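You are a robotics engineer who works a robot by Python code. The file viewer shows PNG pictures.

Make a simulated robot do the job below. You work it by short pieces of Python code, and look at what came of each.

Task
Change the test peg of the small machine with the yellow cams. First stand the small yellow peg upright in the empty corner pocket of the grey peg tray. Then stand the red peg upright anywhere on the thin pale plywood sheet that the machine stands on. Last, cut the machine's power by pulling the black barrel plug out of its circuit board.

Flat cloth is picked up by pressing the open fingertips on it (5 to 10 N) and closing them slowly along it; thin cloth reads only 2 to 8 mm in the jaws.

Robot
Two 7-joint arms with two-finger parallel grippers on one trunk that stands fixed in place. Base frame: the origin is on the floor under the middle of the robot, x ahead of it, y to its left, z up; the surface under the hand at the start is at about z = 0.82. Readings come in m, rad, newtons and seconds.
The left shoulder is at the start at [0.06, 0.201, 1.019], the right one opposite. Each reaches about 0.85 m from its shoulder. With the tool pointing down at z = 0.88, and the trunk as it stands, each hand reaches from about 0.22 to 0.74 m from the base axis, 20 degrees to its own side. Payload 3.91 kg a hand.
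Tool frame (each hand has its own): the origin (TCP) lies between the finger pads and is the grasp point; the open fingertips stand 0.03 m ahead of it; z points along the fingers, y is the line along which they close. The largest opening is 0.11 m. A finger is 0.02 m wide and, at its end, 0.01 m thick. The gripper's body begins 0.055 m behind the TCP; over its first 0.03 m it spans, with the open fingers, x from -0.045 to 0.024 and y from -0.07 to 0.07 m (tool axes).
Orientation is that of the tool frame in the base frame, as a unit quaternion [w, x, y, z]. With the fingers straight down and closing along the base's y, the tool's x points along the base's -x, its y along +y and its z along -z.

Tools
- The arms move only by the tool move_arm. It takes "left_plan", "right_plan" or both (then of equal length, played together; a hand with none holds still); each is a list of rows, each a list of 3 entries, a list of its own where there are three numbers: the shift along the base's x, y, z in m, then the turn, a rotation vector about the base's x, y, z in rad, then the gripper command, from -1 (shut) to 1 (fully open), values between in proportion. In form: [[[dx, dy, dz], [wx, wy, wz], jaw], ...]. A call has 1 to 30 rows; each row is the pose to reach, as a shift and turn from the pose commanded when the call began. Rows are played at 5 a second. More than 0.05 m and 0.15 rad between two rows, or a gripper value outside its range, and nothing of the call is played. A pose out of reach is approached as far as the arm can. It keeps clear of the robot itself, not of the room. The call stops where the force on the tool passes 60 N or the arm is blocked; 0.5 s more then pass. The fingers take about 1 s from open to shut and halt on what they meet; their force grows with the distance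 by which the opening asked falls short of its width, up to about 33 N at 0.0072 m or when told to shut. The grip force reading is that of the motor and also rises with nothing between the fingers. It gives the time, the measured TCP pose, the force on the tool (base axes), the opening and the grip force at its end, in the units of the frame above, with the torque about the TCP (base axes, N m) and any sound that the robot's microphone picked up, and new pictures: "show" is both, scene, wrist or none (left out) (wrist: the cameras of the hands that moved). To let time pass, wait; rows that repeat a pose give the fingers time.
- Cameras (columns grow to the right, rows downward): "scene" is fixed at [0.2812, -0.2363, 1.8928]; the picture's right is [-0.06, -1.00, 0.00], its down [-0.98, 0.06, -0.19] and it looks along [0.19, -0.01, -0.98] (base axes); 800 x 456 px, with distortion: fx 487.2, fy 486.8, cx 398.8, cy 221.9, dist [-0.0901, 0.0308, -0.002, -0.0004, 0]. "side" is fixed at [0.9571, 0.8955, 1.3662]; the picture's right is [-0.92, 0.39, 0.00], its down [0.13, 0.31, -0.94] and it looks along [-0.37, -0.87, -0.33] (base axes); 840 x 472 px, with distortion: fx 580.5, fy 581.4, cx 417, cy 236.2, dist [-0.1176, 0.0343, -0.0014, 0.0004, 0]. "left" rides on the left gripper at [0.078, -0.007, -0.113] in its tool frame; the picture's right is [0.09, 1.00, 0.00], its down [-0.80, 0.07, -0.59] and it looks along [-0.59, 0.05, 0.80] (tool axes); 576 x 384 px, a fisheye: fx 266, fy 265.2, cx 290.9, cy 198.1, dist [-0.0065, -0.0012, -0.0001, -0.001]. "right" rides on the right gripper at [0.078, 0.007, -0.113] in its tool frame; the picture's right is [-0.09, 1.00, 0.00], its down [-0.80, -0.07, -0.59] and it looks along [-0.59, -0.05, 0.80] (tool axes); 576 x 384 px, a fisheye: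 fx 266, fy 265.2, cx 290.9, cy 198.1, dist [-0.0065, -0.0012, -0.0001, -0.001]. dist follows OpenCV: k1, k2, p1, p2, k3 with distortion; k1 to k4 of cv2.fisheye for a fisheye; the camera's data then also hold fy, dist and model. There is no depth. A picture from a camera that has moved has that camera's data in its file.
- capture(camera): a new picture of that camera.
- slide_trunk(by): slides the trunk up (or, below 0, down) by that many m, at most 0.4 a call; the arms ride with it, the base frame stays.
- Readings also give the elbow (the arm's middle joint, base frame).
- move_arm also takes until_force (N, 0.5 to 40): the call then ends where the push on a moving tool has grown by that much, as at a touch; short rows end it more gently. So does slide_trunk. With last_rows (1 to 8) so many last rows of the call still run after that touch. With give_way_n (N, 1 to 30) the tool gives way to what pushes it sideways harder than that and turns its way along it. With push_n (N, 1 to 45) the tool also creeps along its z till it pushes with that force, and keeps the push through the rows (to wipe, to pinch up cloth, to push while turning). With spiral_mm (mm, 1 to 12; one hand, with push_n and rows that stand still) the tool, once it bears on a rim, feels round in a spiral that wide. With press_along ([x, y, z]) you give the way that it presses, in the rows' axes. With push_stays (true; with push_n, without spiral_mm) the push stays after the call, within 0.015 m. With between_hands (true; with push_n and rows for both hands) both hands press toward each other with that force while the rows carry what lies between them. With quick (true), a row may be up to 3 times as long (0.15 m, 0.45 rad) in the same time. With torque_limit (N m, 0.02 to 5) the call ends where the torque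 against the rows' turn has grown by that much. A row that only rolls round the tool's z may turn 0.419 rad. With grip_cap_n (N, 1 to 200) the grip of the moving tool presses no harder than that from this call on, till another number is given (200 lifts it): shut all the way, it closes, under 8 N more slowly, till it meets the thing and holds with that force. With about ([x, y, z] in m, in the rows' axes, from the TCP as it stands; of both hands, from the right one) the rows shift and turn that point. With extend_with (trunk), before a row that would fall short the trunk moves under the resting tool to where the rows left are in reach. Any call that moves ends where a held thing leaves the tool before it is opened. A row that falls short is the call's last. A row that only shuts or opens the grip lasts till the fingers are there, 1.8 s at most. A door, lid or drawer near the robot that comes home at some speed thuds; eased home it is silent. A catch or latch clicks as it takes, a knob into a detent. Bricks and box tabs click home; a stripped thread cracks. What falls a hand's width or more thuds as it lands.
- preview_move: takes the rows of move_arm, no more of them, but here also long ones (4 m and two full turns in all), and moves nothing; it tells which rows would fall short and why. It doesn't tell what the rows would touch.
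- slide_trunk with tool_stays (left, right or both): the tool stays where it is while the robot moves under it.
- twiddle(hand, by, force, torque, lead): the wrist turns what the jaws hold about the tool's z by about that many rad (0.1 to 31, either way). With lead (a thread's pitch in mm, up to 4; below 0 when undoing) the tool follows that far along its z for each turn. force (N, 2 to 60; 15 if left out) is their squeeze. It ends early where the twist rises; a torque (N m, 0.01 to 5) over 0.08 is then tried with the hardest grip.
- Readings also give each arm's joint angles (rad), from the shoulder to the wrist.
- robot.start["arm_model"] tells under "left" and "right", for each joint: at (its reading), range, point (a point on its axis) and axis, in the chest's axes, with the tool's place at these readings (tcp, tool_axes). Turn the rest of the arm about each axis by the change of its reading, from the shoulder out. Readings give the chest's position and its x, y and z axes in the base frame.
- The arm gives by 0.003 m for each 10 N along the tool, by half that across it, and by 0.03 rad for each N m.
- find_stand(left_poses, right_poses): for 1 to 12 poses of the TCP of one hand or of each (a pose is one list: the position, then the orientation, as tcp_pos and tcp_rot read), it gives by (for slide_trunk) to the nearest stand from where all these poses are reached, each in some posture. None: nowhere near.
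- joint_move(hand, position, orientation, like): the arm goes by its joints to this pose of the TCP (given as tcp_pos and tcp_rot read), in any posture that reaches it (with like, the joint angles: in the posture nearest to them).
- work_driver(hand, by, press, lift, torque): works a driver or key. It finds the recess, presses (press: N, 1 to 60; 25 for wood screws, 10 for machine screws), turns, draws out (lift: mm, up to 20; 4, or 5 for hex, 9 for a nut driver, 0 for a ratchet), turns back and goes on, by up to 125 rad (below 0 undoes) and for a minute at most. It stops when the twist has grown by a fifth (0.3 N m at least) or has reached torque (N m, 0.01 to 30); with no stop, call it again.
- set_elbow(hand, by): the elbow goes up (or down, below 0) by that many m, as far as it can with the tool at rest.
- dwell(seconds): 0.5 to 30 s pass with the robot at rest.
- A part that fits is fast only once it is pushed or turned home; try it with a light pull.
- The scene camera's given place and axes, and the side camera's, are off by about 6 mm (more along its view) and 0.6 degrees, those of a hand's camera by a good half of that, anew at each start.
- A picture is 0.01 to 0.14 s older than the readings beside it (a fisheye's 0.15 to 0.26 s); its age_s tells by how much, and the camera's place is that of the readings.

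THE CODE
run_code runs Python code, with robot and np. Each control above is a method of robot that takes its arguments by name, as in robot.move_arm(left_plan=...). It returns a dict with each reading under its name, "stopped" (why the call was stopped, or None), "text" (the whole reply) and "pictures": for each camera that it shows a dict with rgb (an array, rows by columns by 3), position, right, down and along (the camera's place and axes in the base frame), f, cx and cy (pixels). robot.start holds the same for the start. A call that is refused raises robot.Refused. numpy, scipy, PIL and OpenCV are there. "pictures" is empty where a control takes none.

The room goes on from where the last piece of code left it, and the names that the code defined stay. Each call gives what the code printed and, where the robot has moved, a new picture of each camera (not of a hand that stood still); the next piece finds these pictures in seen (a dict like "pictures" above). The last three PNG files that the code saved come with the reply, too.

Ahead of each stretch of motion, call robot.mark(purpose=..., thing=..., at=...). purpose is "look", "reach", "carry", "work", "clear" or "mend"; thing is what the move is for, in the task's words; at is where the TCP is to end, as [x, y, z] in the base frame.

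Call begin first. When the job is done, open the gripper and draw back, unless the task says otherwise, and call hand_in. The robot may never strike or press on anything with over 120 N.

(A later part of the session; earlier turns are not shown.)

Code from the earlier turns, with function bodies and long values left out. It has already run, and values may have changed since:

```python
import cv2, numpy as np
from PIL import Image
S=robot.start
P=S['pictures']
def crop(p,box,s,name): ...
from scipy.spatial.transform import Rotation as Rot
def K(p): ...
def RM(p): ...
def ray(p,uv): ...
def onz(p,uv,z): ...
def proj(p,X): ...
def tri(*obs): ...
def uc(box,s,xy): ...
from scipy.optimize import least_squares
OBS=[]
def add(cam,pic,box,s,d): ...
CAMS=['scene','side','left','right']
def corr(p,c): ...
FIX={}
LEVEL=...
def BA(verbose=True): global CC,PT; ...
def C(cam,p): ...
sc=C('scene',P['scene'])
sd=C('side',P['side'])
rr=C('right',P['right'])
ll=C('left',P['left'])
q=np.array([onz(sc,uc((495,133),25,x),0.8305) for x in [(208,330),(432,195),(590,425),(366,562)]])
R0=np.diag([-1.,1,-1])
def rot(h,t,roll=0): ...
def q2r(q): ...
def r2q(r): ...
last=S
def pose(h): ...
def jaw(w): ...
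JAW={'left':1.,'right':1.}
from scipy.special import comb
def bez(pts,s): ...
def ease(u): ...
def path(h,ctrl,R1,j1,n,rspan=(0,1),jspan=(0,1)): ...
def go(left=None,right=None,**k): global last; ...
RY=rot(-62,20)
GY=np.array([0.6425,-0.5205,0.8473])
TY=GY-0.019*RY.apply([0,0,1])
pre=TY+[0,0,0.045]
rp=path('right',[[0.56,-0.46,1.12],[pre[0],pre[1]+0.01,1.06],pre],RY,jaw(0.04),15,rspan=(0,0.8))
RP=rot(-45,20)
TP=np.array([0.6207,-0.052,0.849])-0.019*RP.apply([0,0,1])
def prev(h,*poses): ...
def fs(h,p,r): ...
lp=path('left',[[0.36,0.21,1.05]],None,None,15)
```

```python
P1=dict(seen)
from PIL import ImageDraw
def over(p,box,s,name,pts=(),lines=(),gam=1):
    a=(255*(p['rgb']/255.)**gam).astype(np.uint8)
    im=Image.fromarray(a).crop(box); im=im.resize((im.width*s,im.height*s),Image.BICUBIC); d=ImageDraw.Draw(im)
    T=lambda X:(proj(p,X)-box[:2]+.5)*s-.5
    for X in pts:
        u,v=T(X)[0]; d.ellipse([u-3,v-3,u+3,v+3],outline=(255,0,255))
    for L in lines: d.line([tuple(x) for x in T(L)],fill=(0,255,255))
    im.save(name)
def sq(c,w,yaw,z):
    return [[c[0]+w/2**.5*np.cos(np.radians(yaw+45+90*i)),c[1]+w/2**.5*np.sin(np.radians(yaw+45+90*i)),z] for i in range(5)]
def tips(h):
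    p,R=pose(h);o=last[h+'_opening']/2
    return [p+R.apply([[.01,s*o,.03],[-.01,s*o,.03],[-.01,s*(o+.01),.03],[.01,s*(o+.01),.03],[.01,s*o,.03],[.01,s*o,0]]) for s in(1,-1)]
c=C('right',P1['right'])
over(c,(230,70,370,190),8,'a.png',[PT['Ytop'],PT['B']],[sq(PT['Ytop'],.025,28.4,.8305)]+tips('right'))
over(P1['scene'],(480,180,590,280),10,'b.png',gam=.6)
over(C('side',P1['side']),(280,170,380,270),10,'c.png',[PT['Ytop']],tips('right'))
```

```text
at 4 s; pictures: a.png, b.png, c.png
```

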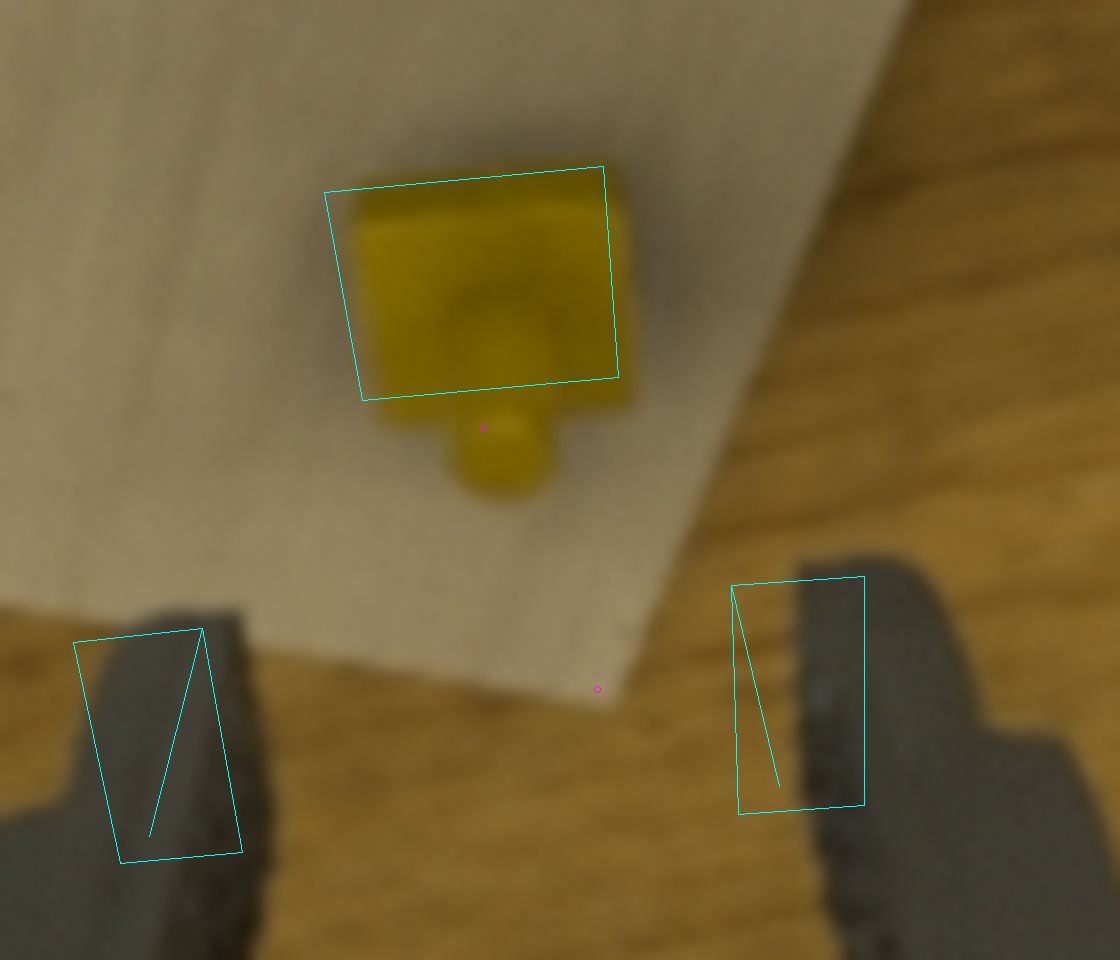

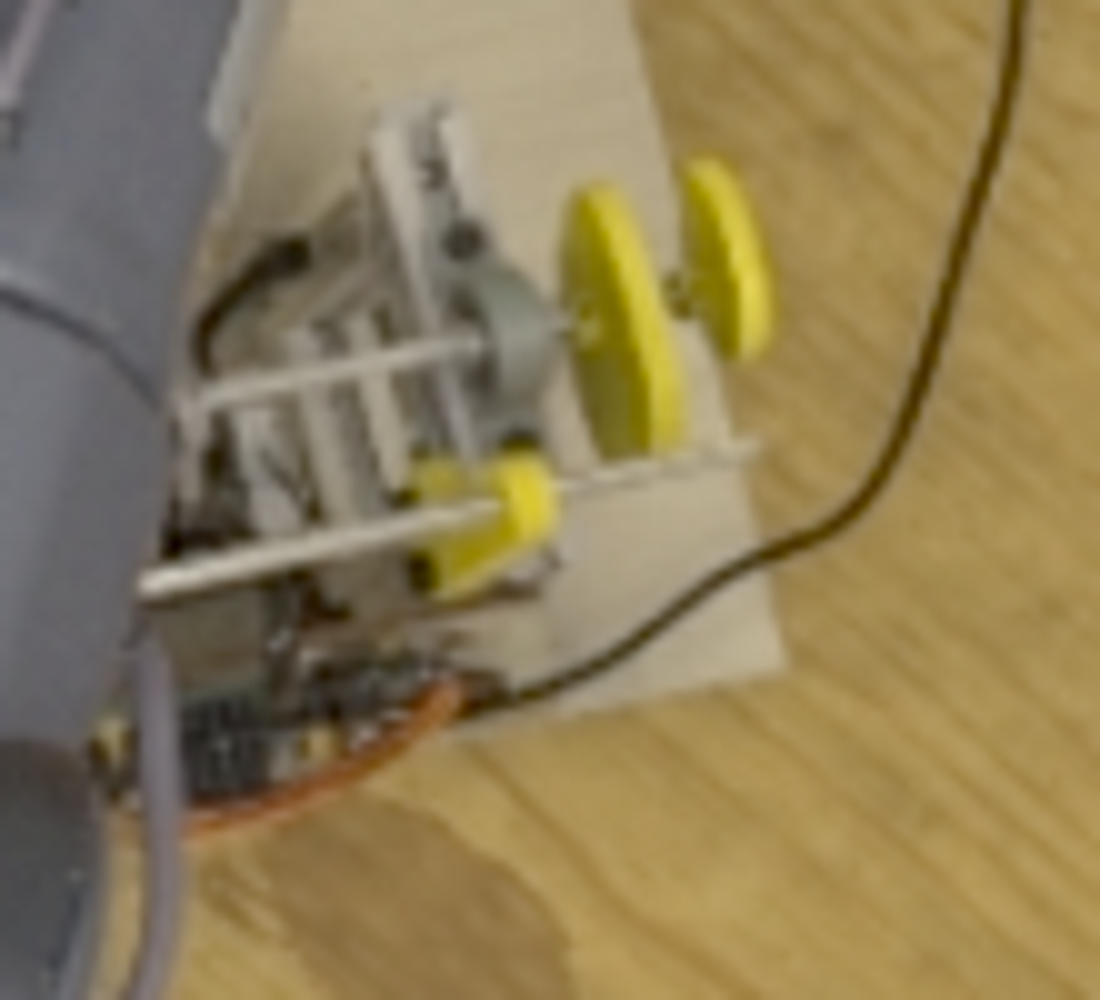

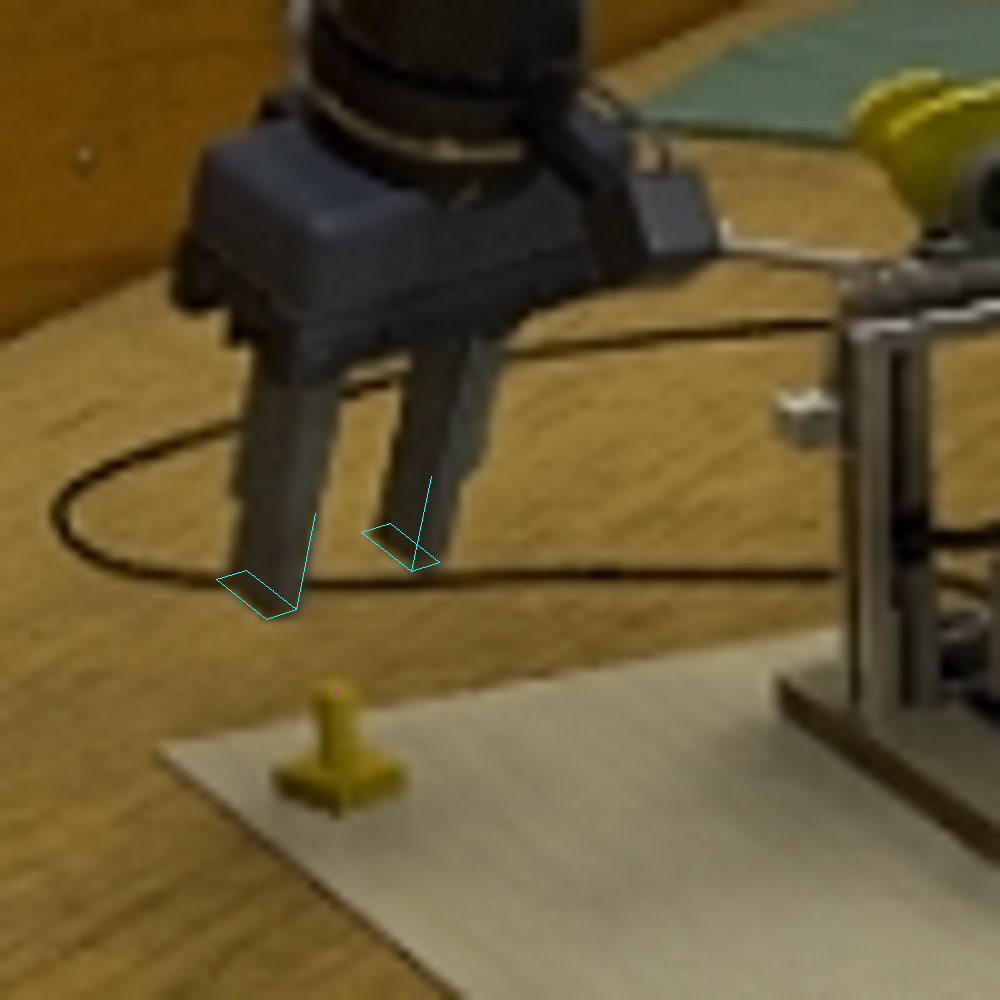

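```python
r=robot.capture(camera='right');print(r['text']);print(r.keys());print(r['pictures']['right']['position'],P1['right']['position'])
# camera mount from the start readings
MOUNT={}
for h in('left','right'):
    Rt=q2r(S[h+'_tcp_rot']); MOUNT[h]=(Rt.inv().apply(P[h]['position']-S[h+'_tcp_pos']),Rt.inv()*Rot.from_matrix(RM(P[h]))); print(MOUNT[h][0],MOUNT[h][1].as_matrix())
Rt=q2r(last['right_tcp_rot']);print(Rt.inv().apply(P1['right']['position']-last['right_tcp_pos']),(Rt.inv()*Rot.from_matrix(RM(P1['right']))).as_matrix())
over(P['right'],(140,120,440,240),4,'a.png',gam=.7)
over(P1['right'],(190,125,400,245),6,'b.png',gam=.6)
```

```text
taken
dict_keys(['stopped', 'text', 'taken', 'pictures'])
[ 0.5924 -0.4098  0.9933] [ 0.5924 -0.4098  0.9933]
[ 0.0766 -0.007  -0.1138] [[ 0.0883 -0.8014 -0.5916]
 [ 0.9961  0.0687  0.0556]
 [-0.0039 -0.5942  0.8043]]
[ 0.0776  0.0085 -0.1141] [[-0.0884 -0.8012 -0.5919]
 [ 0.9961 -0.0708 -0.0529]
 [ 0.0005 -0.5942  0.8043]]
[ 0.0792  0.0082 -0.114 ] [[-0.0873 -0.8001 -0.5935]
 [ 0.9962 -0.0705 -0.0515]
 [-0.0006 -0.5957  0.8032]]
at 4 s; pictures: a.png, b.png
```

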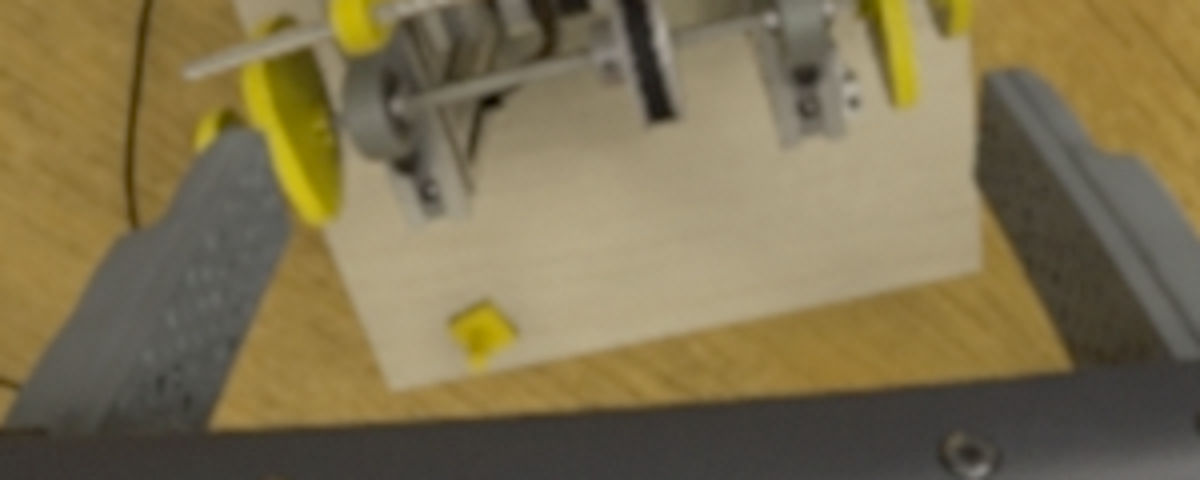

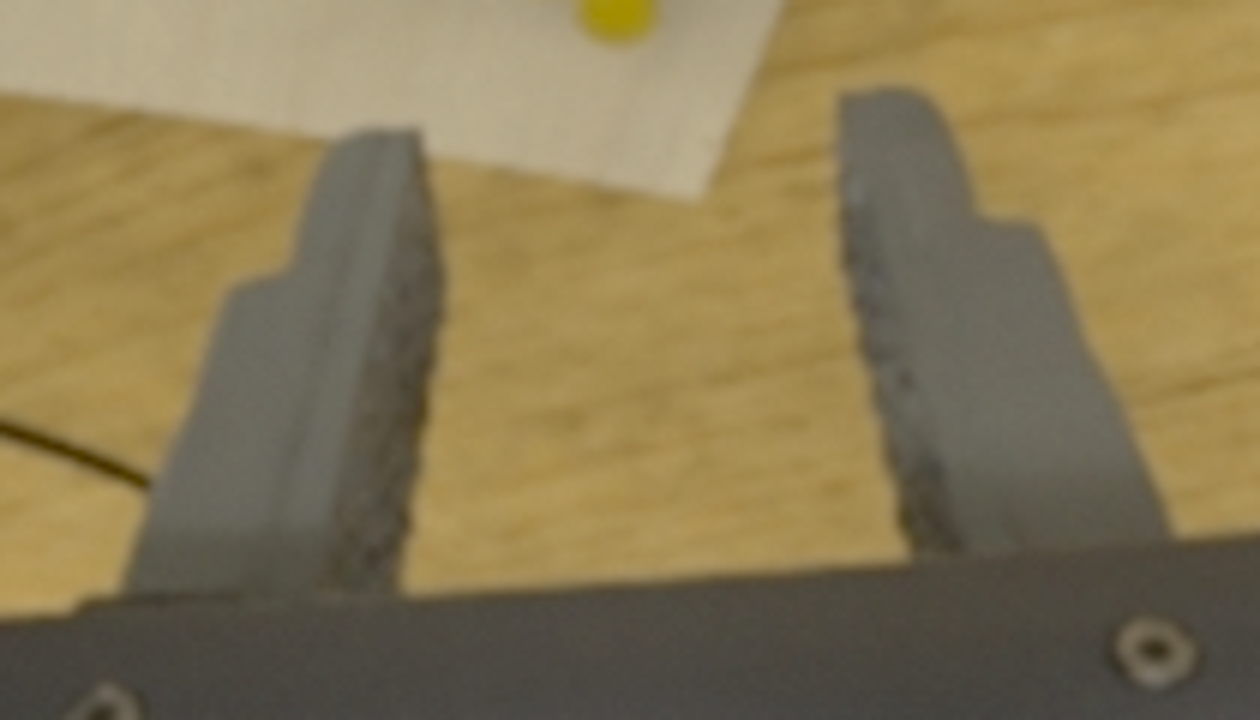

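```python
def mount(h):
    s=1 if h=='right' else -1
    a=0.0884*s; ca=(1-a*a)**.5
    rt=np.array([-a,ca,0]); al=np.array([-0.5942*ca,-0.5942*a,0.8043]); al/=np.linalg.norm(al)
    return np.array([.078,.007*s,-.113]),Rot.from_matrix(np.stack([rt,np.cross(al,rt),al],1))
def ppose(h,p):
    m,Rm=mount(h); R=Rot.from_matrix(RM(p))*Rm.inv(); return np.array(p['position'])-R.apply(m),R
def pose(h): return ppose(h,robot.capture(camera=h)['pictures'][h])
p,R=pose('right');print(p,(R*RY.inv()).as_rotvec())
def addtips(tag,h,pic,box,s,o,L,Rr):
    p,R=ppose(h,pic)
    for sg,xy in((-1,L),(1,Rr)):
        if xy is None: continue
        n=f'tip{tag}{sg}'; add(h,pic,box,s,{n:xy}); FIX[n]=(p+R.apply([.01,sg*(o/2+.0005),.03]),0.0007)
addtips('1','right',P1['right'],(190,125),6,0.04,(421,127),(837,93))
addtips('0','right',P['right'],(140,120),4,0.11,None,(985,73))
add('right',P1['right'],(230,70),8,dict(Ytop=(503,455),B=(617,710),y0=(628,197),y1=(637,405),y2=(382,428),y3=(352,221)))
add('scene',P['scene'],(495,133),25,dict(y0=(212,330),y1=(432,198),y2=(586,425),y3=(368,558)))
add('scene',P1['scene'],(480,180),10,dict(D=(790,668),rodR=(762,447)))
LEVEL.append(['y0','y1','y2','y3'])
BA()
```

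```text
[ 0.638  -0.5119  0.9133] [ 0.0018  0.0058 -0.0028]
scene [ 0.0025  0.0042 -0.0015  0.0007  0.0062 -0.0009]
side [ 0.0035 -0.0015  0.0008 -0.0031  0.0035 -0.0028]
left [-0.001   0.0003  0.0014 -0.0017 -0.0031  0.003 ]
right [-0.003   0.0026  0.0007 -0.0005 -0.0008  0.0022]
A [ 0.6319 -0.2835  0.8235] [('scene', [-0.1, -0.1]), ('side', [0.1, -0.1]), ('right', [-0.1, -0.1]), ('left', [0.0, 0.1])]
B [ 0.6817 -0.5782  0.8236] [('scene', [-0.1, -0.2]), ('side', [-0.3, 0.0]), ('right', [-0.1, 0.2]), ('left', [-0.0, -0.3]), ('right', [-0.1, -0.2])]
C [ 0.3664 -0.3216  0.8235] [('scene', [-0.2, -0.0]), ('side', [0.1, -0.1]), ('right', [-0.0, -0.2]), ('left', [-0.1, 0.2])]
D [ 0.4095 -0.6112  0.8235] [('right', [-0.2, -0.2]), ('scene', [-0.2, -0.3])]
Otop [0.6776 0.0008 0.8536] [('side', [0.0, 0.1]), ('right', [-0.3, -0.6]), ('scene', [-0.1, -0.3])]
Rtop [0.7341 0.0002 0.8534] [('side', [0.0, -0.1]), ('right', [0.3, 0.6]), ('scene', [0.1, 0.2])]
Wtop [ 0.6496 -0.0833  0.8535] [('side', [-0.1, 0.0]), ('left', [0.0, -0.1]), ('right', [-0.0, -0.0])]
Ytop [ 0.6429 -0.524   0.8523] [('scene', [0.4, 0.2]), ('side', [0.2, 0.5]), ('right', [0.2, 0.0]), ('left', [-0.3, 0.2]), ('right', [0.1, 0.0])]
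mbFL [ 0.4928 -0.3439  0.8344] [('scene', [0.0, 0.0]), ('side', [-0.2, -0.2]), ('left', [0.2, -0.1])]
mbFR [ 0.5175 -0.5404  0.8344] [('side', [-0.0, 0.0])]
mbNL [ 0.3762 -0.3639  0.8344] [('scene', [0.4, 0.1]), ('side', [-0.2, -0.1]), ('right', [0.2, 0.0]), ('left', [0.2, -0.1])]
pL [ 0.6221 -0.0356  0.829 ] [('scene', [0.1, 0.3]), ('left', [0.0, 0.3])]
pN [ 0.641  -0.0547  0.8291] [('scene', [0.1, 0.2]), ('side', [-0.1, 0.2]), ('left', [-0.0, 0.0])]
pR [ 0.6211 -0.0742  0.8292] [('scene', [0.3, -0.4]), ('side', [0.2, 0.2]), ('left', [0.1, -0.2])]
pS [ 0.6011 -0.0549  0.8292] [('scene', [0.2, -0.0]), ('side', [0.1, 0.5])]
rodL [ 0.3992 -0.3594  0.9996] [('scene', [-0.1, 0.1]), ('side', [1.4, -0.0]), ('right', [-0.2, 0.3])]
rodR [ 0.4289 -0.5497  0.9996] [('side', [-0.5, -0.2]), ('right', [0.1, -0.1]), ('scene', [-0.0, 0.2])]
tE [ 0.5907 -0.0558  0.829 ] [('scene', [0.1, -0.1]), ('side', [-0.1, -0.0]), ('left', [-0.1, -0.0]), ('right', [0.5, -0.1])]
tK [0.7056 0.0605 0.8289] [('scene', [-0.3, -0.1]), ('side', [-0.0, -0.5])]
tR [0.7648 0.0015 0.829 ] [('scene', [-0.2, -0.0]), ('side', [-0.0, -0.4])]
tW [ 0.6489 -0.1126  0.8292] [('scene', [-0.0, 0.2]), ('side', [0.1, 0.3]), ('left', [-0.0, -0.1]), ('right', [-0.2, 0.3])]
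tip01 [ 0.4087 -0.3869  1.0856] [('right', [-0.1, -0.0])]
tip1-1 [ 0.6198 -0.5222  0.8817] [('right', [0.1, 0.0])]
tip11 [ 0.6564 -0.5029  0.8815] [('right', [-0.0, 0.0])]
y0 [ 0.6486 -0.507   0.8313] [('right', [0.0, 0.0]), ('scene', [-0.0, 0.1])]
y1 [ 0.6602 -0.5293  0.8313] [('right', [0.1, -0.0]), ('scene', [0.1, 0.1])]
y2 [ 0.6379 -0.5414  0.8313] [('right', [0.0, -0.1]), ('scene', [0.1, -0.1])]
y3 [ 0.6263 -0.5189  0.8313] [('right', [-0.1, 0.0]), ('scene', [-0.2, -0.1])]
at 4 s; pictures: none, as the robot has not moved
```

```python
GY=np.array([0.6432,-0.5241,0.8488]); TY=GY-0.019*RY.apply([0,0,1])
robot.mark(purpose='reach',thing='small yellow peg',at=TY.tolist())
rp=path('right',[TY+[0,0,0.02],TY],RY,jaw(0.026),6)
rp+=[[rp[-1][0],rp[-1][1],j] for j in (jaw(0.02),-1.)]
r=go(right=rp,grip_cap_n=20)
print(pose('right')[0],TY)
```

```text
time: 6.8
left_tcp_pos: [0.3591, 0.2107, 1.0517]
left_tcp_rot: [-0.001, 0.0, 1.0, 0.0]
left_ft_force: [0.5, -0.4, 1.1]
left_mean force: [-0.34, -0.28, -0.06]
left_ft_torque: [0.02, 0.01, -0.05]
left_opening: 0.1102
left_finger_force: 0.1
left_joint angles: [-0.438, 0.042, -0.206, 1.892, -0.346, 1.307, 0.339]
left_elbow: [0.0732, 0.3125, 1.3366]
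right_tcp_pos: [0.6401, -0.5191, 0.8647]
right_tcp_rot: [0.151, 0.507, 0.844, -0.091]
right_ft_force: [0.5, 0.0, 1.5]
right_mean force: [0.13, 0.14, 0.34]
right_ft_torque: [0.02, 0.0, -0.01]
right_opening: 0.0088
right_finger_force: 19.1
right_joint angles: [0.264, 1.012, -0.356, 0.771, -0.276, 0.963, 0.77]
right_elbow: [0.3367, -0.3326, 1.1595]
right joints allow a turn about the tool's z of: [2.443, -4.014]
trunk travel left (down, up): [-0.463, 0.127]
chest position: [0.002, -0.0003, 1.0188]
chest axes: [[1.0, 0.0, -0.002], [0.0, 1.0, 0.0004], [0.002, -0.0004, 1.0]]
[ 0.6397 -0.5187  0.8656] [ 0.6401 -0.5184  0.8667]
at 7 s; pictures: scene, right, side
```

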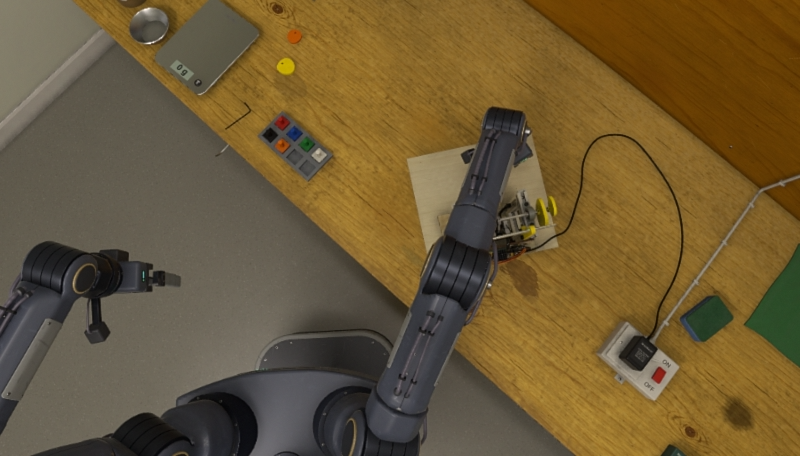

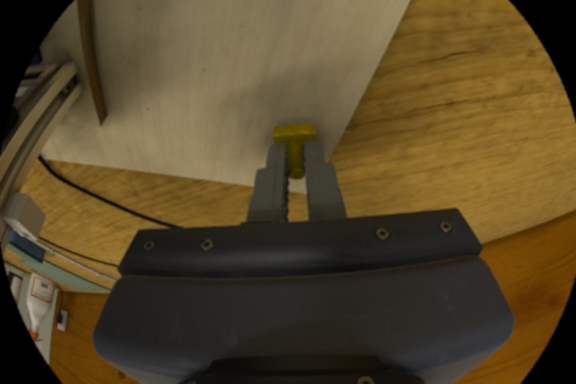

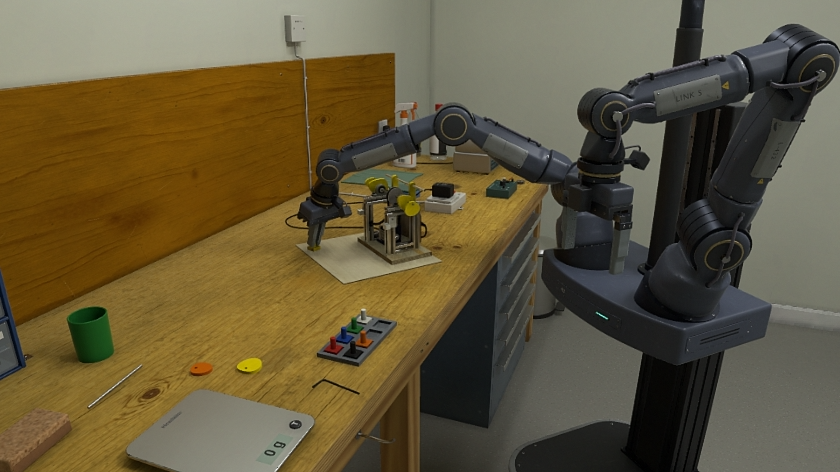

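```python
P2=dict(seen); pg,Rg=pose('right')
c=C('right',P2['right'])
over(c,(255,110,335,190),12,'a.png',[[.6432,-.5241,.8523]],[sq(GY,.025,27.9,.8313),sq(GY,.025,27.9,.8235)],gam=.6)
tv=(PT['tK']-PT['tE'])+(PT['tR']-PT['tW']); tyaw=np.degrees(np.arctan2(tv[1],tv[0]));print(tyaw)
PK=np.mean([PT[k] for k in('pL','pN','pR','pS')],0);print(PK)
foot_t=Rg.inv().apply(np.array([.6432,-.5241,.8235])-pg); print(foot_t)
RP=Rot.from_euler('z',tyaw-27.9,degrees=True)*Rg
TP=np.array([PK[0],PK[1],.8245])-RP.apply(foot_t)
preP=TP+[0,0,.04]
rp=path('right',[pg+[0,0,.09],[.65,-.36,.95],[TP[0],TP[1]-.03,.96],preP],RP,None,19,rspan=(.15,.9))
print(np.array([x[0] for x in rp])+pg)
print(robot.preview_move(right_plan=rp)['text'])
```

```text
44.955240826025914
[ 0.6213 -0.0548  0.8291]
[0.0086 0.0006 0.0417]
[[ 0.6398 -0.5179  0.876 ]
 [ 0.6399 -0.5144  0.8876]
 [ 0.6402 -0.507   0.8994]
 [ 0.6405 -0.4945  0.9107]
 [ 0.6407 -0.4761  0.9208]
 [ 0.6406 -0.4513  0.9295]
 [ 0.6401 -0.4203  0.9364]
 [ 0.639  -0.3835  0.9415]
 [ 0.6374 -0.3423  0.9449]
 [ 0.6351 -0.2981  0.9465]
 [ 0.6323 -0.2531  0.9465]
 [ 0.6292 -0.2092  0.945 ]
 [ 0.626  -0.1686  0.9421]
 [ 0.623  -0.133   0.9379]
 [ 0.6205 -0.1036  0.9325]
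 [ 0.6185 -0.0811  0.9262]
 [ 0.6172 -0.0654  0.9195]
 [ 0.6166 -0.0557  0.9127]
 [ 0.6164 -0.0507  0.9066]]
every row is in reach
at 7 s; pictures: scene, side, a.png
```

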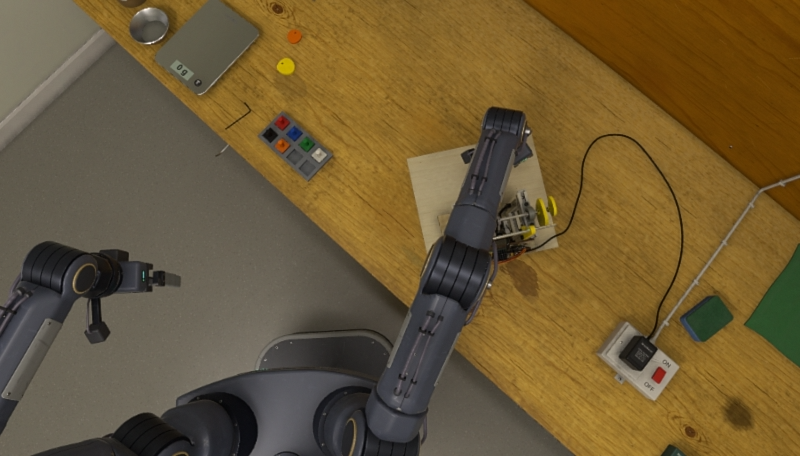

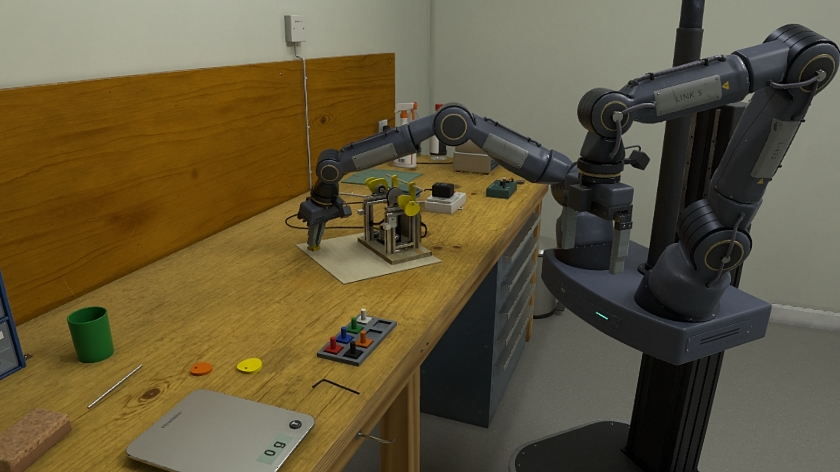

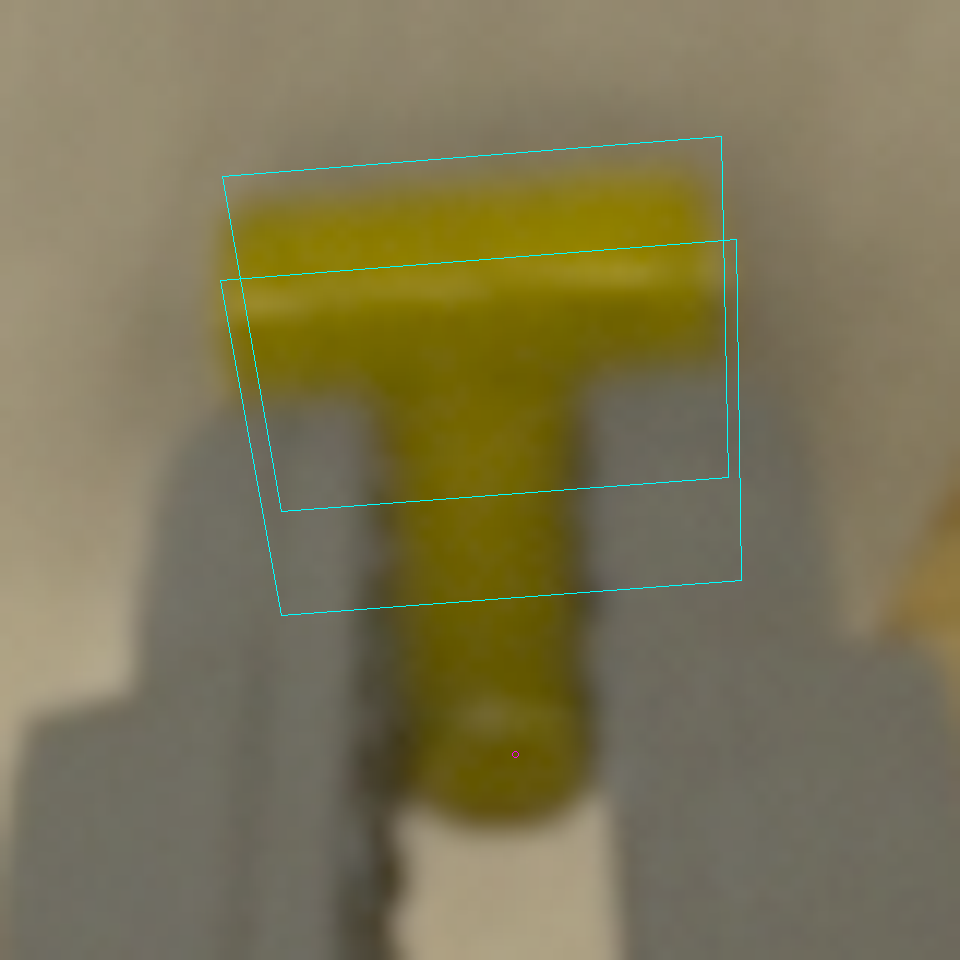

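```python
robot.mark(purpose='carry',thing='small yellow peg',at=TP.tolist())
r=go(right=rp)
print(pose('right')[0],preP)
```

```text
time: 11.1
left_tcp_pos: [0.3585, 0.2126, 1.0503]
left_tcp_rot: [-0.001, 0.0, 1.0, -0.001]
left_ft_force: [0.7, -0.1, -0.1]
left_ft_torque: [0.0, 0.02, -0.02]
left_opening: 0.1102
left_finger_force: 0.0
left_joint angles: [-0.438, 0.042, -0.206, 1.892, -0.346, 1.307, 0.339]
left_elbow: [0.0718, 0.314, 1.3376]
right_tcp_pos: [0.6153, -0.0497, 0.9053]
right_tcp_rot: [0.162, 0.377, 0.91, -0.065]
right_ft_force: [0.3, -1.0, -0.8]
right_ft_torque: [-0.04, 0.01, 0.0]
right_opening: 0.0088
right_finger_force: 18.4
right_joint angles: [-0.581, 1.038, -0.347, 1.14, -0.41, 1.014, 1.365]
right_elbow: [0.3022, -0.1103, 1.2338]
right joints allow a turn about the tool's z of: [2.269, -4.712]
trunk travel left (down, up): [-0.463, 0.127]
chest position: [0.0013, -0.0007, 1.0188]
chest axes: [[1.0, 0.0, -0.0019], [0.0, 1.0, -0.0007], [0.0019, 0.0007, 1.0]]
[ 0.6142 -0.0509  0.9064] [ 0.6164 -0.0507  0.9066]
at 11 s; pictures: scene, right, side
```

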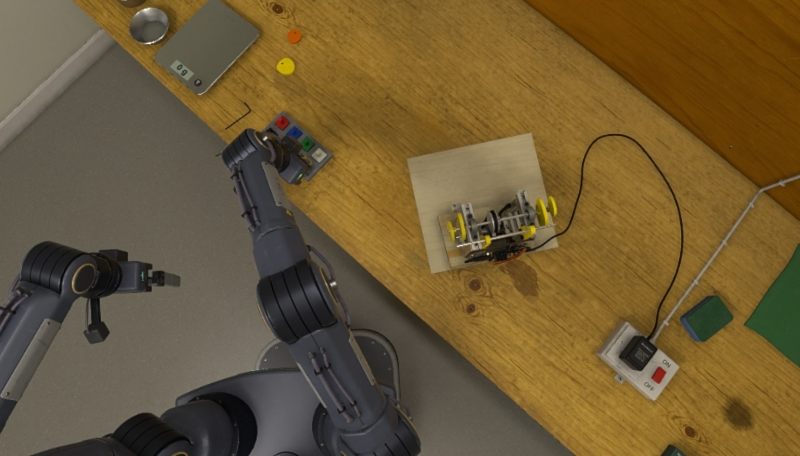

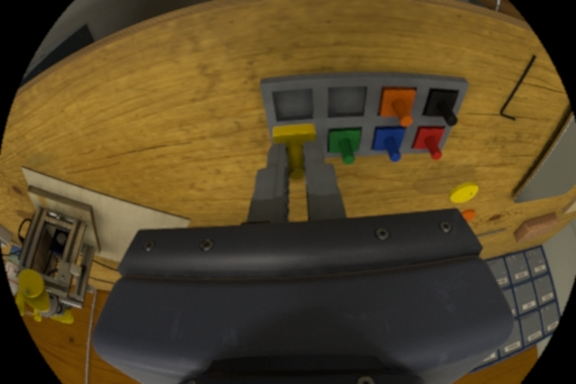

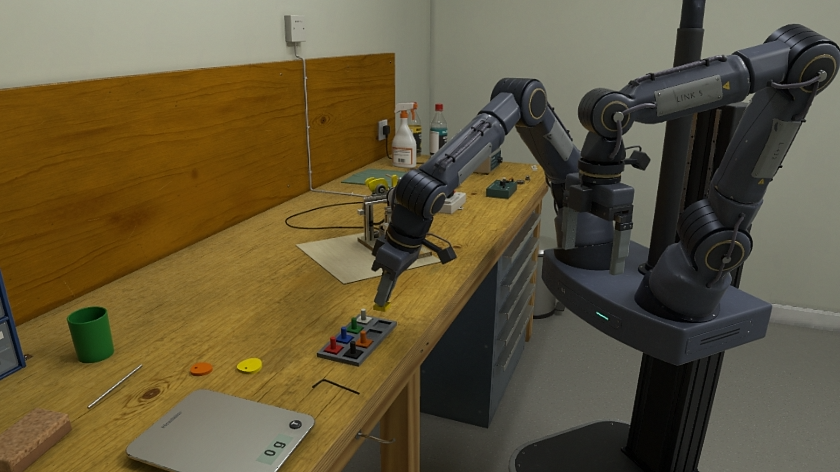

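```python
P3=dict(seen); p3,R3=pose('right')
c=C('right',P3['right'])
foot=p3+R3.apply(foot_t);print(foot)
L=[sq(PK,.028,45,.8291),sq(foot,.025,45,foot[2]),sq(foot,.025,45,foot[2]+.0078)]
over(c,(250,65,380,185),9,'a.png',[PT['tE']],L,gam=.7)
over(C('side',P3['side']),(355,285,405,345),18,'b.png',[],L,gam=.7)
over(c,(360,65,480,170),9,'c.png',[PT[k] for k in('tK','tR','Rtop','Otop')],gam=.7)
```

```text
[ 0.6191 -0.0548  0.8643]
at 11 s; pictures: a.png, b.png, c.png
```

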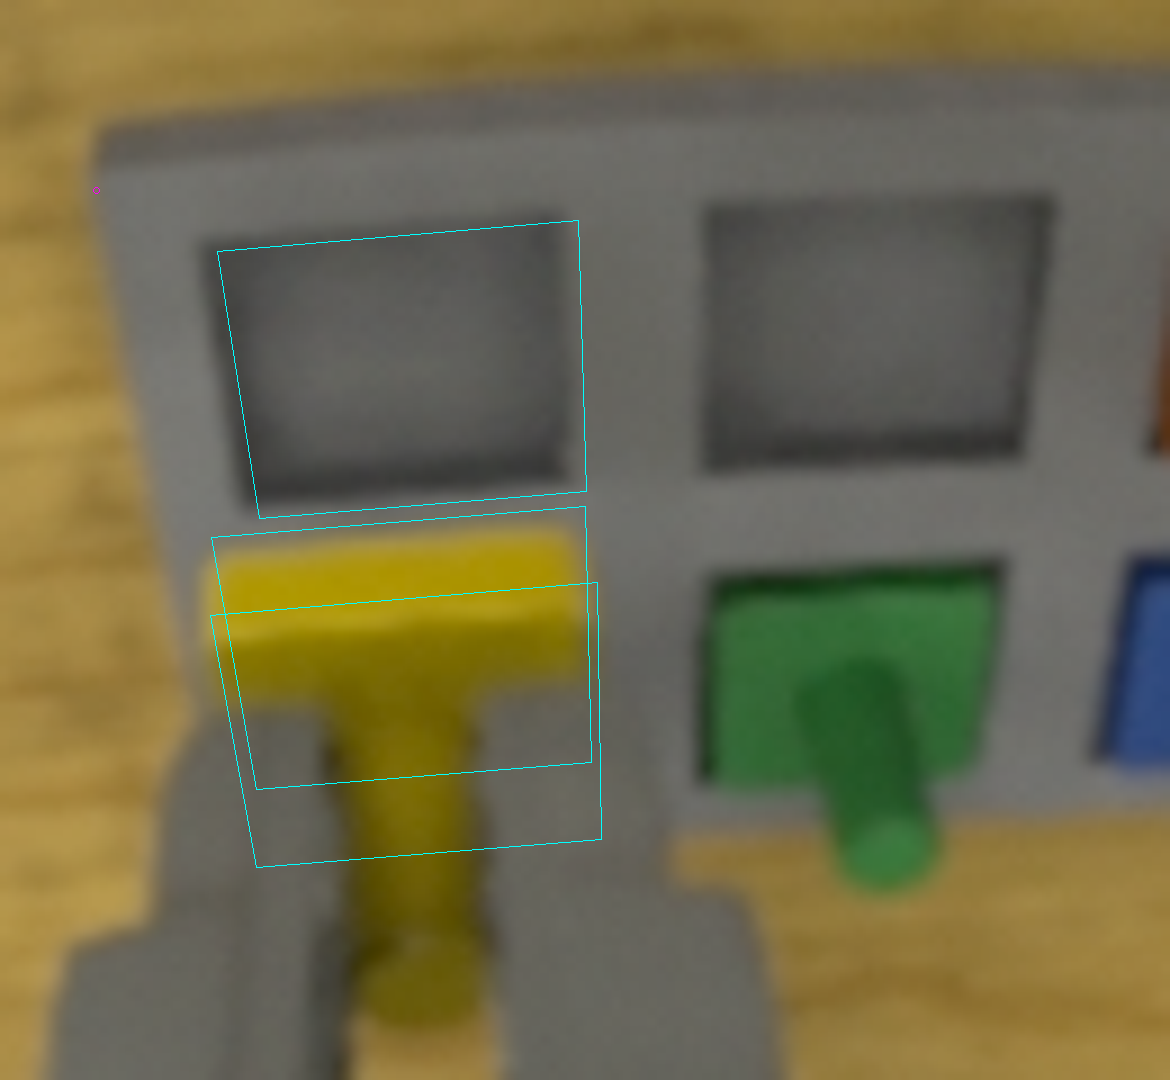

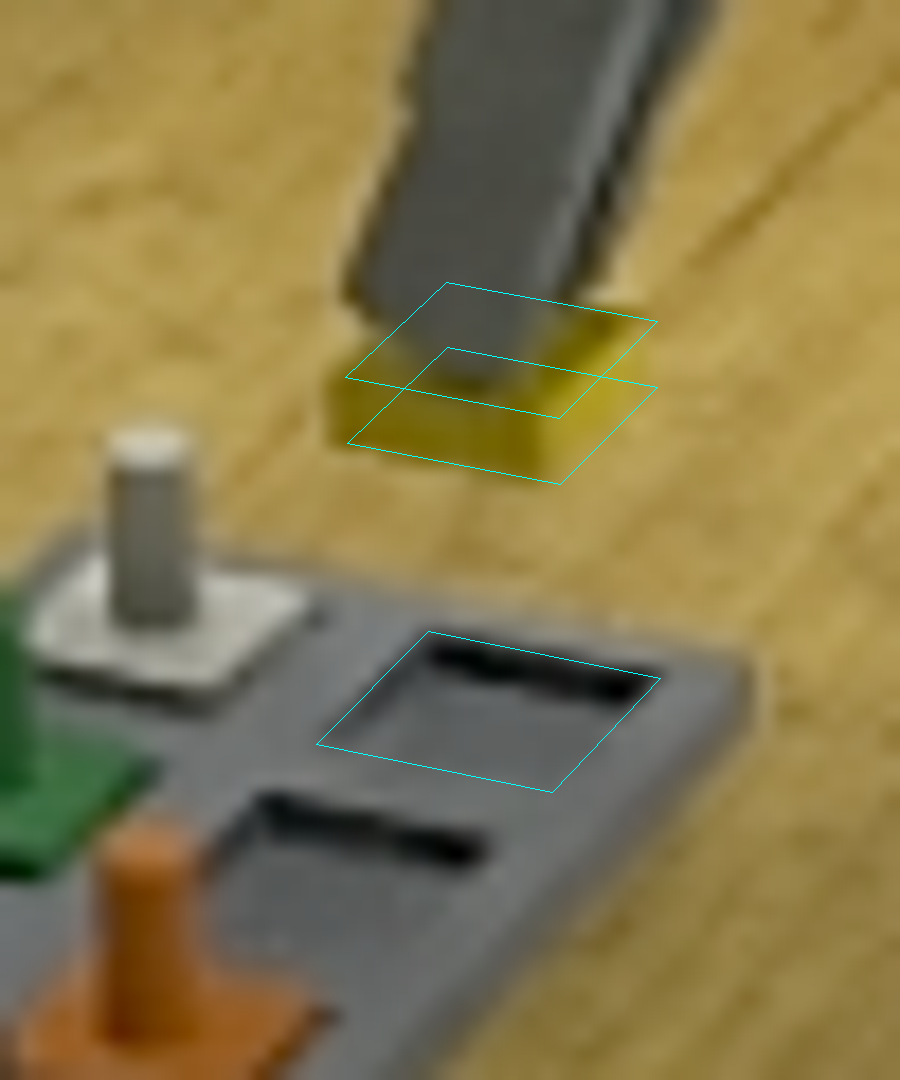

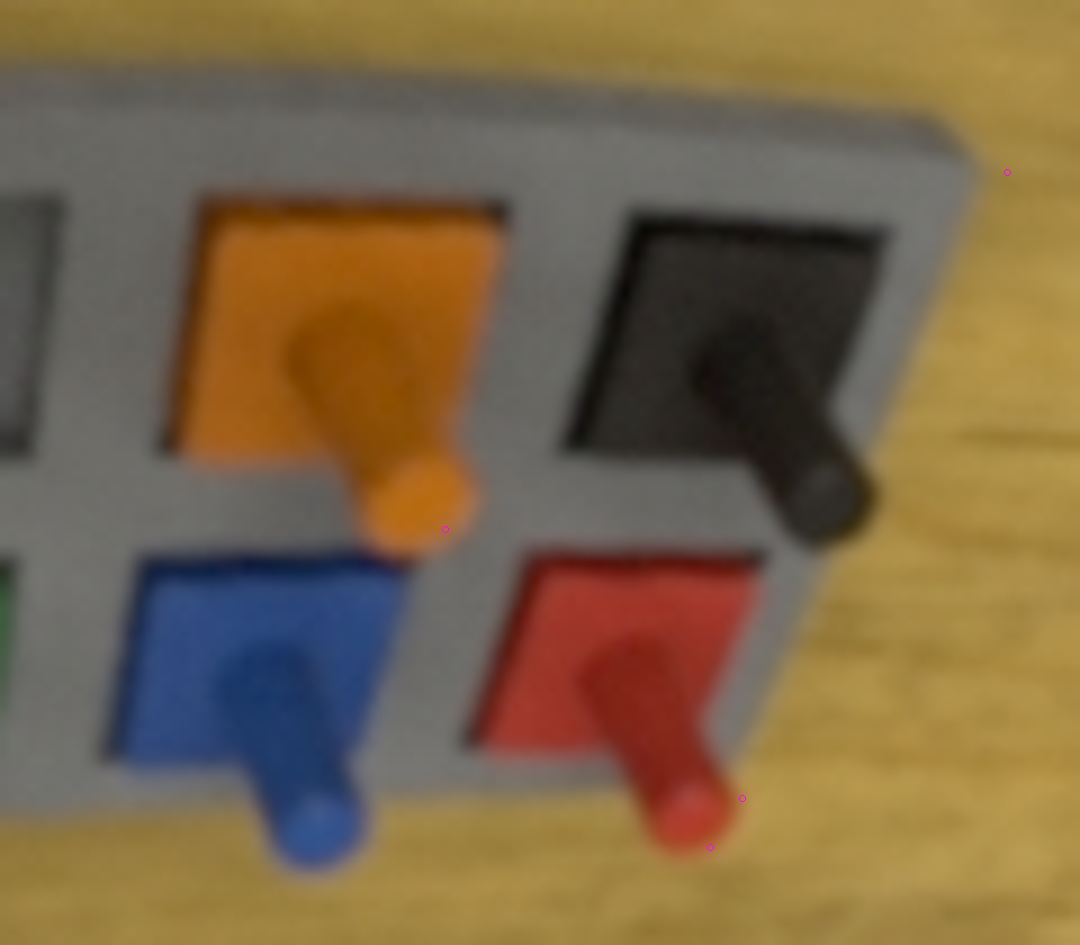

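```python
add('right',P3['right'],(250,65),9,dict(tE=(88,174),pS=(200,241),pL=(564,209),pN=(570,479),pR=(244,510),Gtop=(888,852),h1=(203,638),h2=(581,604),h1b=(205,558),h2b=(574,526)))
add('right',P3['right'],(360,65),9,dict(tK=(984,162),tR=(727,785),Otop=(420,510),Rtop=(690,820),Ktop=(830,503),Btop=(318,832)))
add('side',P['side'],(305,295),10,dict(Gtop=(490,232),Btop=(388,326),Ktop=(478,468)))
add('side',P3['side'],(355,285),18,dict(h2=(541,412),h2b=(542,476),h1=(641,313),h3=(326,374),h3b=(328,442)))
LEVEL[2]+=['Gtop','Btop','Ktop'];LEVEL+= [['h1','h2','h3'],['h1b','h2b','h3b']]
def BA(show=()):
    global CC,PT,PC
    names=sorted({o[2] for o in OBS}); pics=[]
    for o in OBS:
        if o[0] in('left','right') and id(o[1]) not in pics: pics.append(id(o[1]))
    x0=[]
    for n in names:
        ob=[(C(o[0],o[1]),o[3]) for o in OBS if o[2]==n]
        x0.append(PT[n] if n in PT else FIX[n][0] if n in FIX else tri(*ob)[0] if len(ob)>1 else onz(*ob[0],0.86))
    m=24+6*len(pics)
    x0=np.r_[np.ravel([CC[c] for c in CAMS]),np.zeros(m-24),np.ravel(x0)]
    def un(x): return {c:x[6*i:6*i+6] for i,c in enumerate(CAMS)},{c:x[24+6*i:30+6*i] for i,c in enumerate(pics)},{n:x[m+3*i:m+3+3*i] for i,n in enumerate(names)}
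    G={}
    for o in OBS: G.setdefault(id(o[1]),[]).append(o)
    def f(x):
        c,pc,pt=un(x);r=[]
        for k,os in G.items():
            q=corr(os[0][1],c[os[0][0]]+pc.get(k,0))
            r+=list(((proj(q,[pt[o[2]] for o in os])-[o[3] for o in os])/0.35).ravel())
        for cam in CAMS:
            k=1 if cam in('scene','side') else .55
            r+=list(c[cam][:3]/(np.array([.004,.004,.006])*k))+list(c[cam][3:]/(.007*k))
        for v in pc.values(): r+=list(v[:3]/.0007)+list(v[3:]/.0015)
        for L in LEVEL:
            z=np.array([pt[n][2] for n in L]); r+=list((z-z.mean())/.0003)
        for n,(X,s) in FIX.items(): r+=list((pt[n]-X)/s)
        return np.array(r)
    s=least_squares(f,x0,loss='soft_l1',f_scale=2,x_scale=0.01,max_nfev=25)
    CC,PC,PT=un(s.x)
    for c in CAMS: print(c,CC[c])
    for v in PC.values(): print('  pic',v)
    for n in show: print(n,PT[n],[(o[0],np.round(proj(C(o[0],o[1]),PT[n])[0]-o[3],1).tolist()) for o in OBS if o[2]==n])
PC={}
def C(cam,p): return corr(p,CC[cam]+PC.get(id(p),0))
BA('tE tK tR tW pS pL pN pR Rtop Otop Btop Ktop Wtop h1 h2 h3 h1b h2b h3b A Ytop'.split())
PK=np.mean([PT[k] for k in('pL','pN','pR','pS')],0)
u=np.array([1,1,0])/2**.5;v=np.array([1,-1,0])/2**.5
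for k in 'pS pL pN pR h1 h2 h3 h1b h2b h3b'.split(): print(k,np.round([(PT[k]-PK)@u*1e3,(PT[k]-PK)@v*1e3,(PT[k]-PK)[2]*1e3],1))
```

```text
scene [ 0.0017  0.0039 -0.0015  0.0003  0.0073 -0.0016]
side [ 0.0033  0.0005  0.0011 -0.0019  0.0033 -0.0048]
left [-0.001  -0.0002  0.0018 -0.0011 -0.0029  0.002 ]
right [-0.0026  0.0031  0.0004  0.0005 -0.0015  0.002 ]
  pic [-0.0005 -0.0001  0.0003  0.0003 -0.0005 -0.0007]
  pic [-0.0001 -0.      0.0001 -0.0002 -0.0004  0.0003]
  pic [-0.0002 -0.0002  0.0001  0.0004 -0.0003 -0.0001]
  pic [ 0.0004  0.0006 -0.0005 -0.0007  0.0006  0.0011]
tE [ 0.5906 -0.0558  0.828 ] [('scene', [-0.1, -0.1]), ('side', [-0.1, 0.1]), ('left', [0.1, -0.0]), ('right', [0.6, -0.2]), ('right', [-0.1, 0.2])]
tK [0.7057 0.06   0.828 ] [('scene', [-0.2, -0.2]), ('side', [-0.2, -0.7]), ('right', [-0.0, -0.2])]
tR [0.7648 0.0013 0.828 ] [('scene', [-0.2, -0.1]), ('side', [-0.1, -0.5]), ('right', [-0.0, -0.1])]
tW [ 0.6489 -0.1129  0.8282] [('scene', [-0.1, 0.2]), ('side', [0.1, 0.3]), ('left', [-0.1, -0.0]), ('right', [-0.1, 0.3])]
pS [ 0.6012 -0.0553  0.8283] [('scene', [0.3, -0.1]), ('side', [0.0, 0.4]), ('right', [-0.0, -0.1])]
pL [ 0.6216 -0.0354  0.828 ] [('scene', [-0.1, 0.5]), ('left', [0.3, 0.1]), ('right', [-0.0, 0.2])]
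pN [ 0.6409 -0.0551  0.8282] [('scene', [0.1, 0.2]), ('side', [-0.1, 0.1]), ('left', [-0.1, 0.1]), ('right', [0.0, -0.1])]
pR [ 0.6211 -0.075   0.8284] [('scene', [0.5, -0.5]), ('side', [0.1, 0.0]), ('left', [-0.3, -0.0]), ('right', [0.1, -0.4])]
Rtop [0.7339 0.0002 0.8517] [('side', [0.2, 0.1]), ('right', [0.3, 0.4]), ('scene', [0.1, 0.4]), ('right', [0.1, 0.3])]
Otop [0.6776 0.0004 0.8521] [('side', [-0.1, 0.2]), ('right', [-0.4, -0.6]), ('scene', [0.0, -0.3]), ('right', [0.0, -0.1])]
Btop [ 0.7052 -0.0276  0.8517] [('right', [0.0, 0.2]), ('side', [0.3, 0.1])]
Ktop [0.7051 0.0289 0.8517] [('right', [0.0, 0.2]), ('side', [0.4, 0.2])]
Wtop [ 0.6498 -0.0835  0.852 ] [('side', [-0.2, 0.2]), ('left', [0.0, -0.2]), ('right', [-0.1, -0.1])]
h1 [ 0.6034 -0.0568  0.8723] [('right', [-0.0, -0.1]), ('side', [-0.4, -0.2])]
h2 [ 0.6209 -0.0391  0.8722] [('right', [0.0, -0.1]), ('side', [-0.2, -0.4])]
h3 [ 0.6392 -0.0544  0.8723] [('side', [-0.0, 0.0])]
h1b [ 0.6033 -0.0567  0.8645] [('right', [0.0, 0.0])]
h2b [ 0.621  -0.0388  0.8645] [('right', [-0.0, -0.1]), ('side', [-0.2, -0.2])]
h3b [ 0.6393 -0.0539  0.8645] [('side', [-0.0, 0.0])]
A [ 0.6319 -0.2839  0.8226] [('scene', [-0.1, -0.1]), ('side', [0.1, -0.2]), ('right', [-0.1, -0.1]), ('left', [0.0, 0.1])]
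Ytop [ 0.6433 -0.5247  0.8513] [('scene', [0.4, 0.2]), ('side', [0.2, 0.4]), ('right', [0.3, -0.0]), ('left', [-0.3, 0.2]), ('right', [0.1, 0.0])]
pS [-14.2 -14.1   0.1]
pL [ 14.3 -13.7  -0.2]
pN [14.  13.9  0. ]
pR [-14.1  13.9   0.1]
h1 [-13.7 -11.5  44.1]
h2 [ 11.2 -11.5  44. ]
h3 [13.3 12.1 44. ]
h1b [-13.7 -11.6  36.2]
h2b [ 11.4 -11.7  36.2]
h3b [13.7 11.9 36.2]
at 11 s; pictures: none, as the robot has not moved
```

```python
d=u*.00125-v*.0005+np.array([0,0,-.031])
rp=path('right',[p3+d],None,None,5)
r=go(right=rp)
p4,R4=pose('right');print(p4-p3,d)
P4={k:robot.capture(camera=k)['pictures'][k] for k in('right','side')}
foot4=PK-u*.00125+v*.0005+[0,0,.0362]+(p4-p3)
L=[sq(PK,.028,45,PK[2]),sq(PK+u*.04,.028,45,PK[2]),sq(foot4,.025,45,foot4[2]),sq(foot4,.025,45,foot4[2]+.0078)]
PC[id(P4['right'])]=PC[id(P3['right'])]
over(C('right',P4['right']),(255,100,385,190),9,'a.png',[],L,gam=.7)
over(C('side',P4['side']),(355,300,405,350),18,'b.png',[],L,gam=.7)
```

```text
time: 13.2
left_tcp_pos: [0.3585, 0.2126, 1.0503]
left_tcp_rot: [-0.001, 0.0, 1.0, -0.001]
left_ft_force: [0.0, -1.3, -0.1]
left_ft_torque: [-0.01, 0.03, 0.01]
left_opening: 0.1102
left_finger_force: 0.0
left_joint angles: [-0.438, 0.042, -0.206, 1.892, -0.346, 1.307, 0.339]
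left_elbow: [0.0718, 0.314, 1.3376]
right_tcp_pos: [0.6166, -0.0504, 0.875]
right_tcp_rot: [0.162, 0.377, 0.91, -0.064]
right_ft_force: [-0.3, 0.6, -0.2]
right_ft_torque: [0.01, 0.05, 0.0]
right_opening: 0.0088
right_finger_force: 18.3
right_joint angles: [-0.565, 1.087, -0.353, 1.154, -0.412, 0.949, 1.384]
right_elbow: [0.3152, -0.1033, 1.2242]
right joints allow a turn about the tool's z of: [2.269, -4.712]
trunk travel left (down, up): [-0.463, 0.127]
chest position: [0.0014, -0.0007, 1.0188]
chest axes: [[1.0, 0.0, -0.0019], [0.0, 1.0, -0.0007], [0.0019, 0.0007, 1.0]]
[ 0.0022  0.0007 -0.0312] [ 0.0005  0.0012 -0.031 ]
at 13 s; pictures: scene, right, side, a.png, b.png
```

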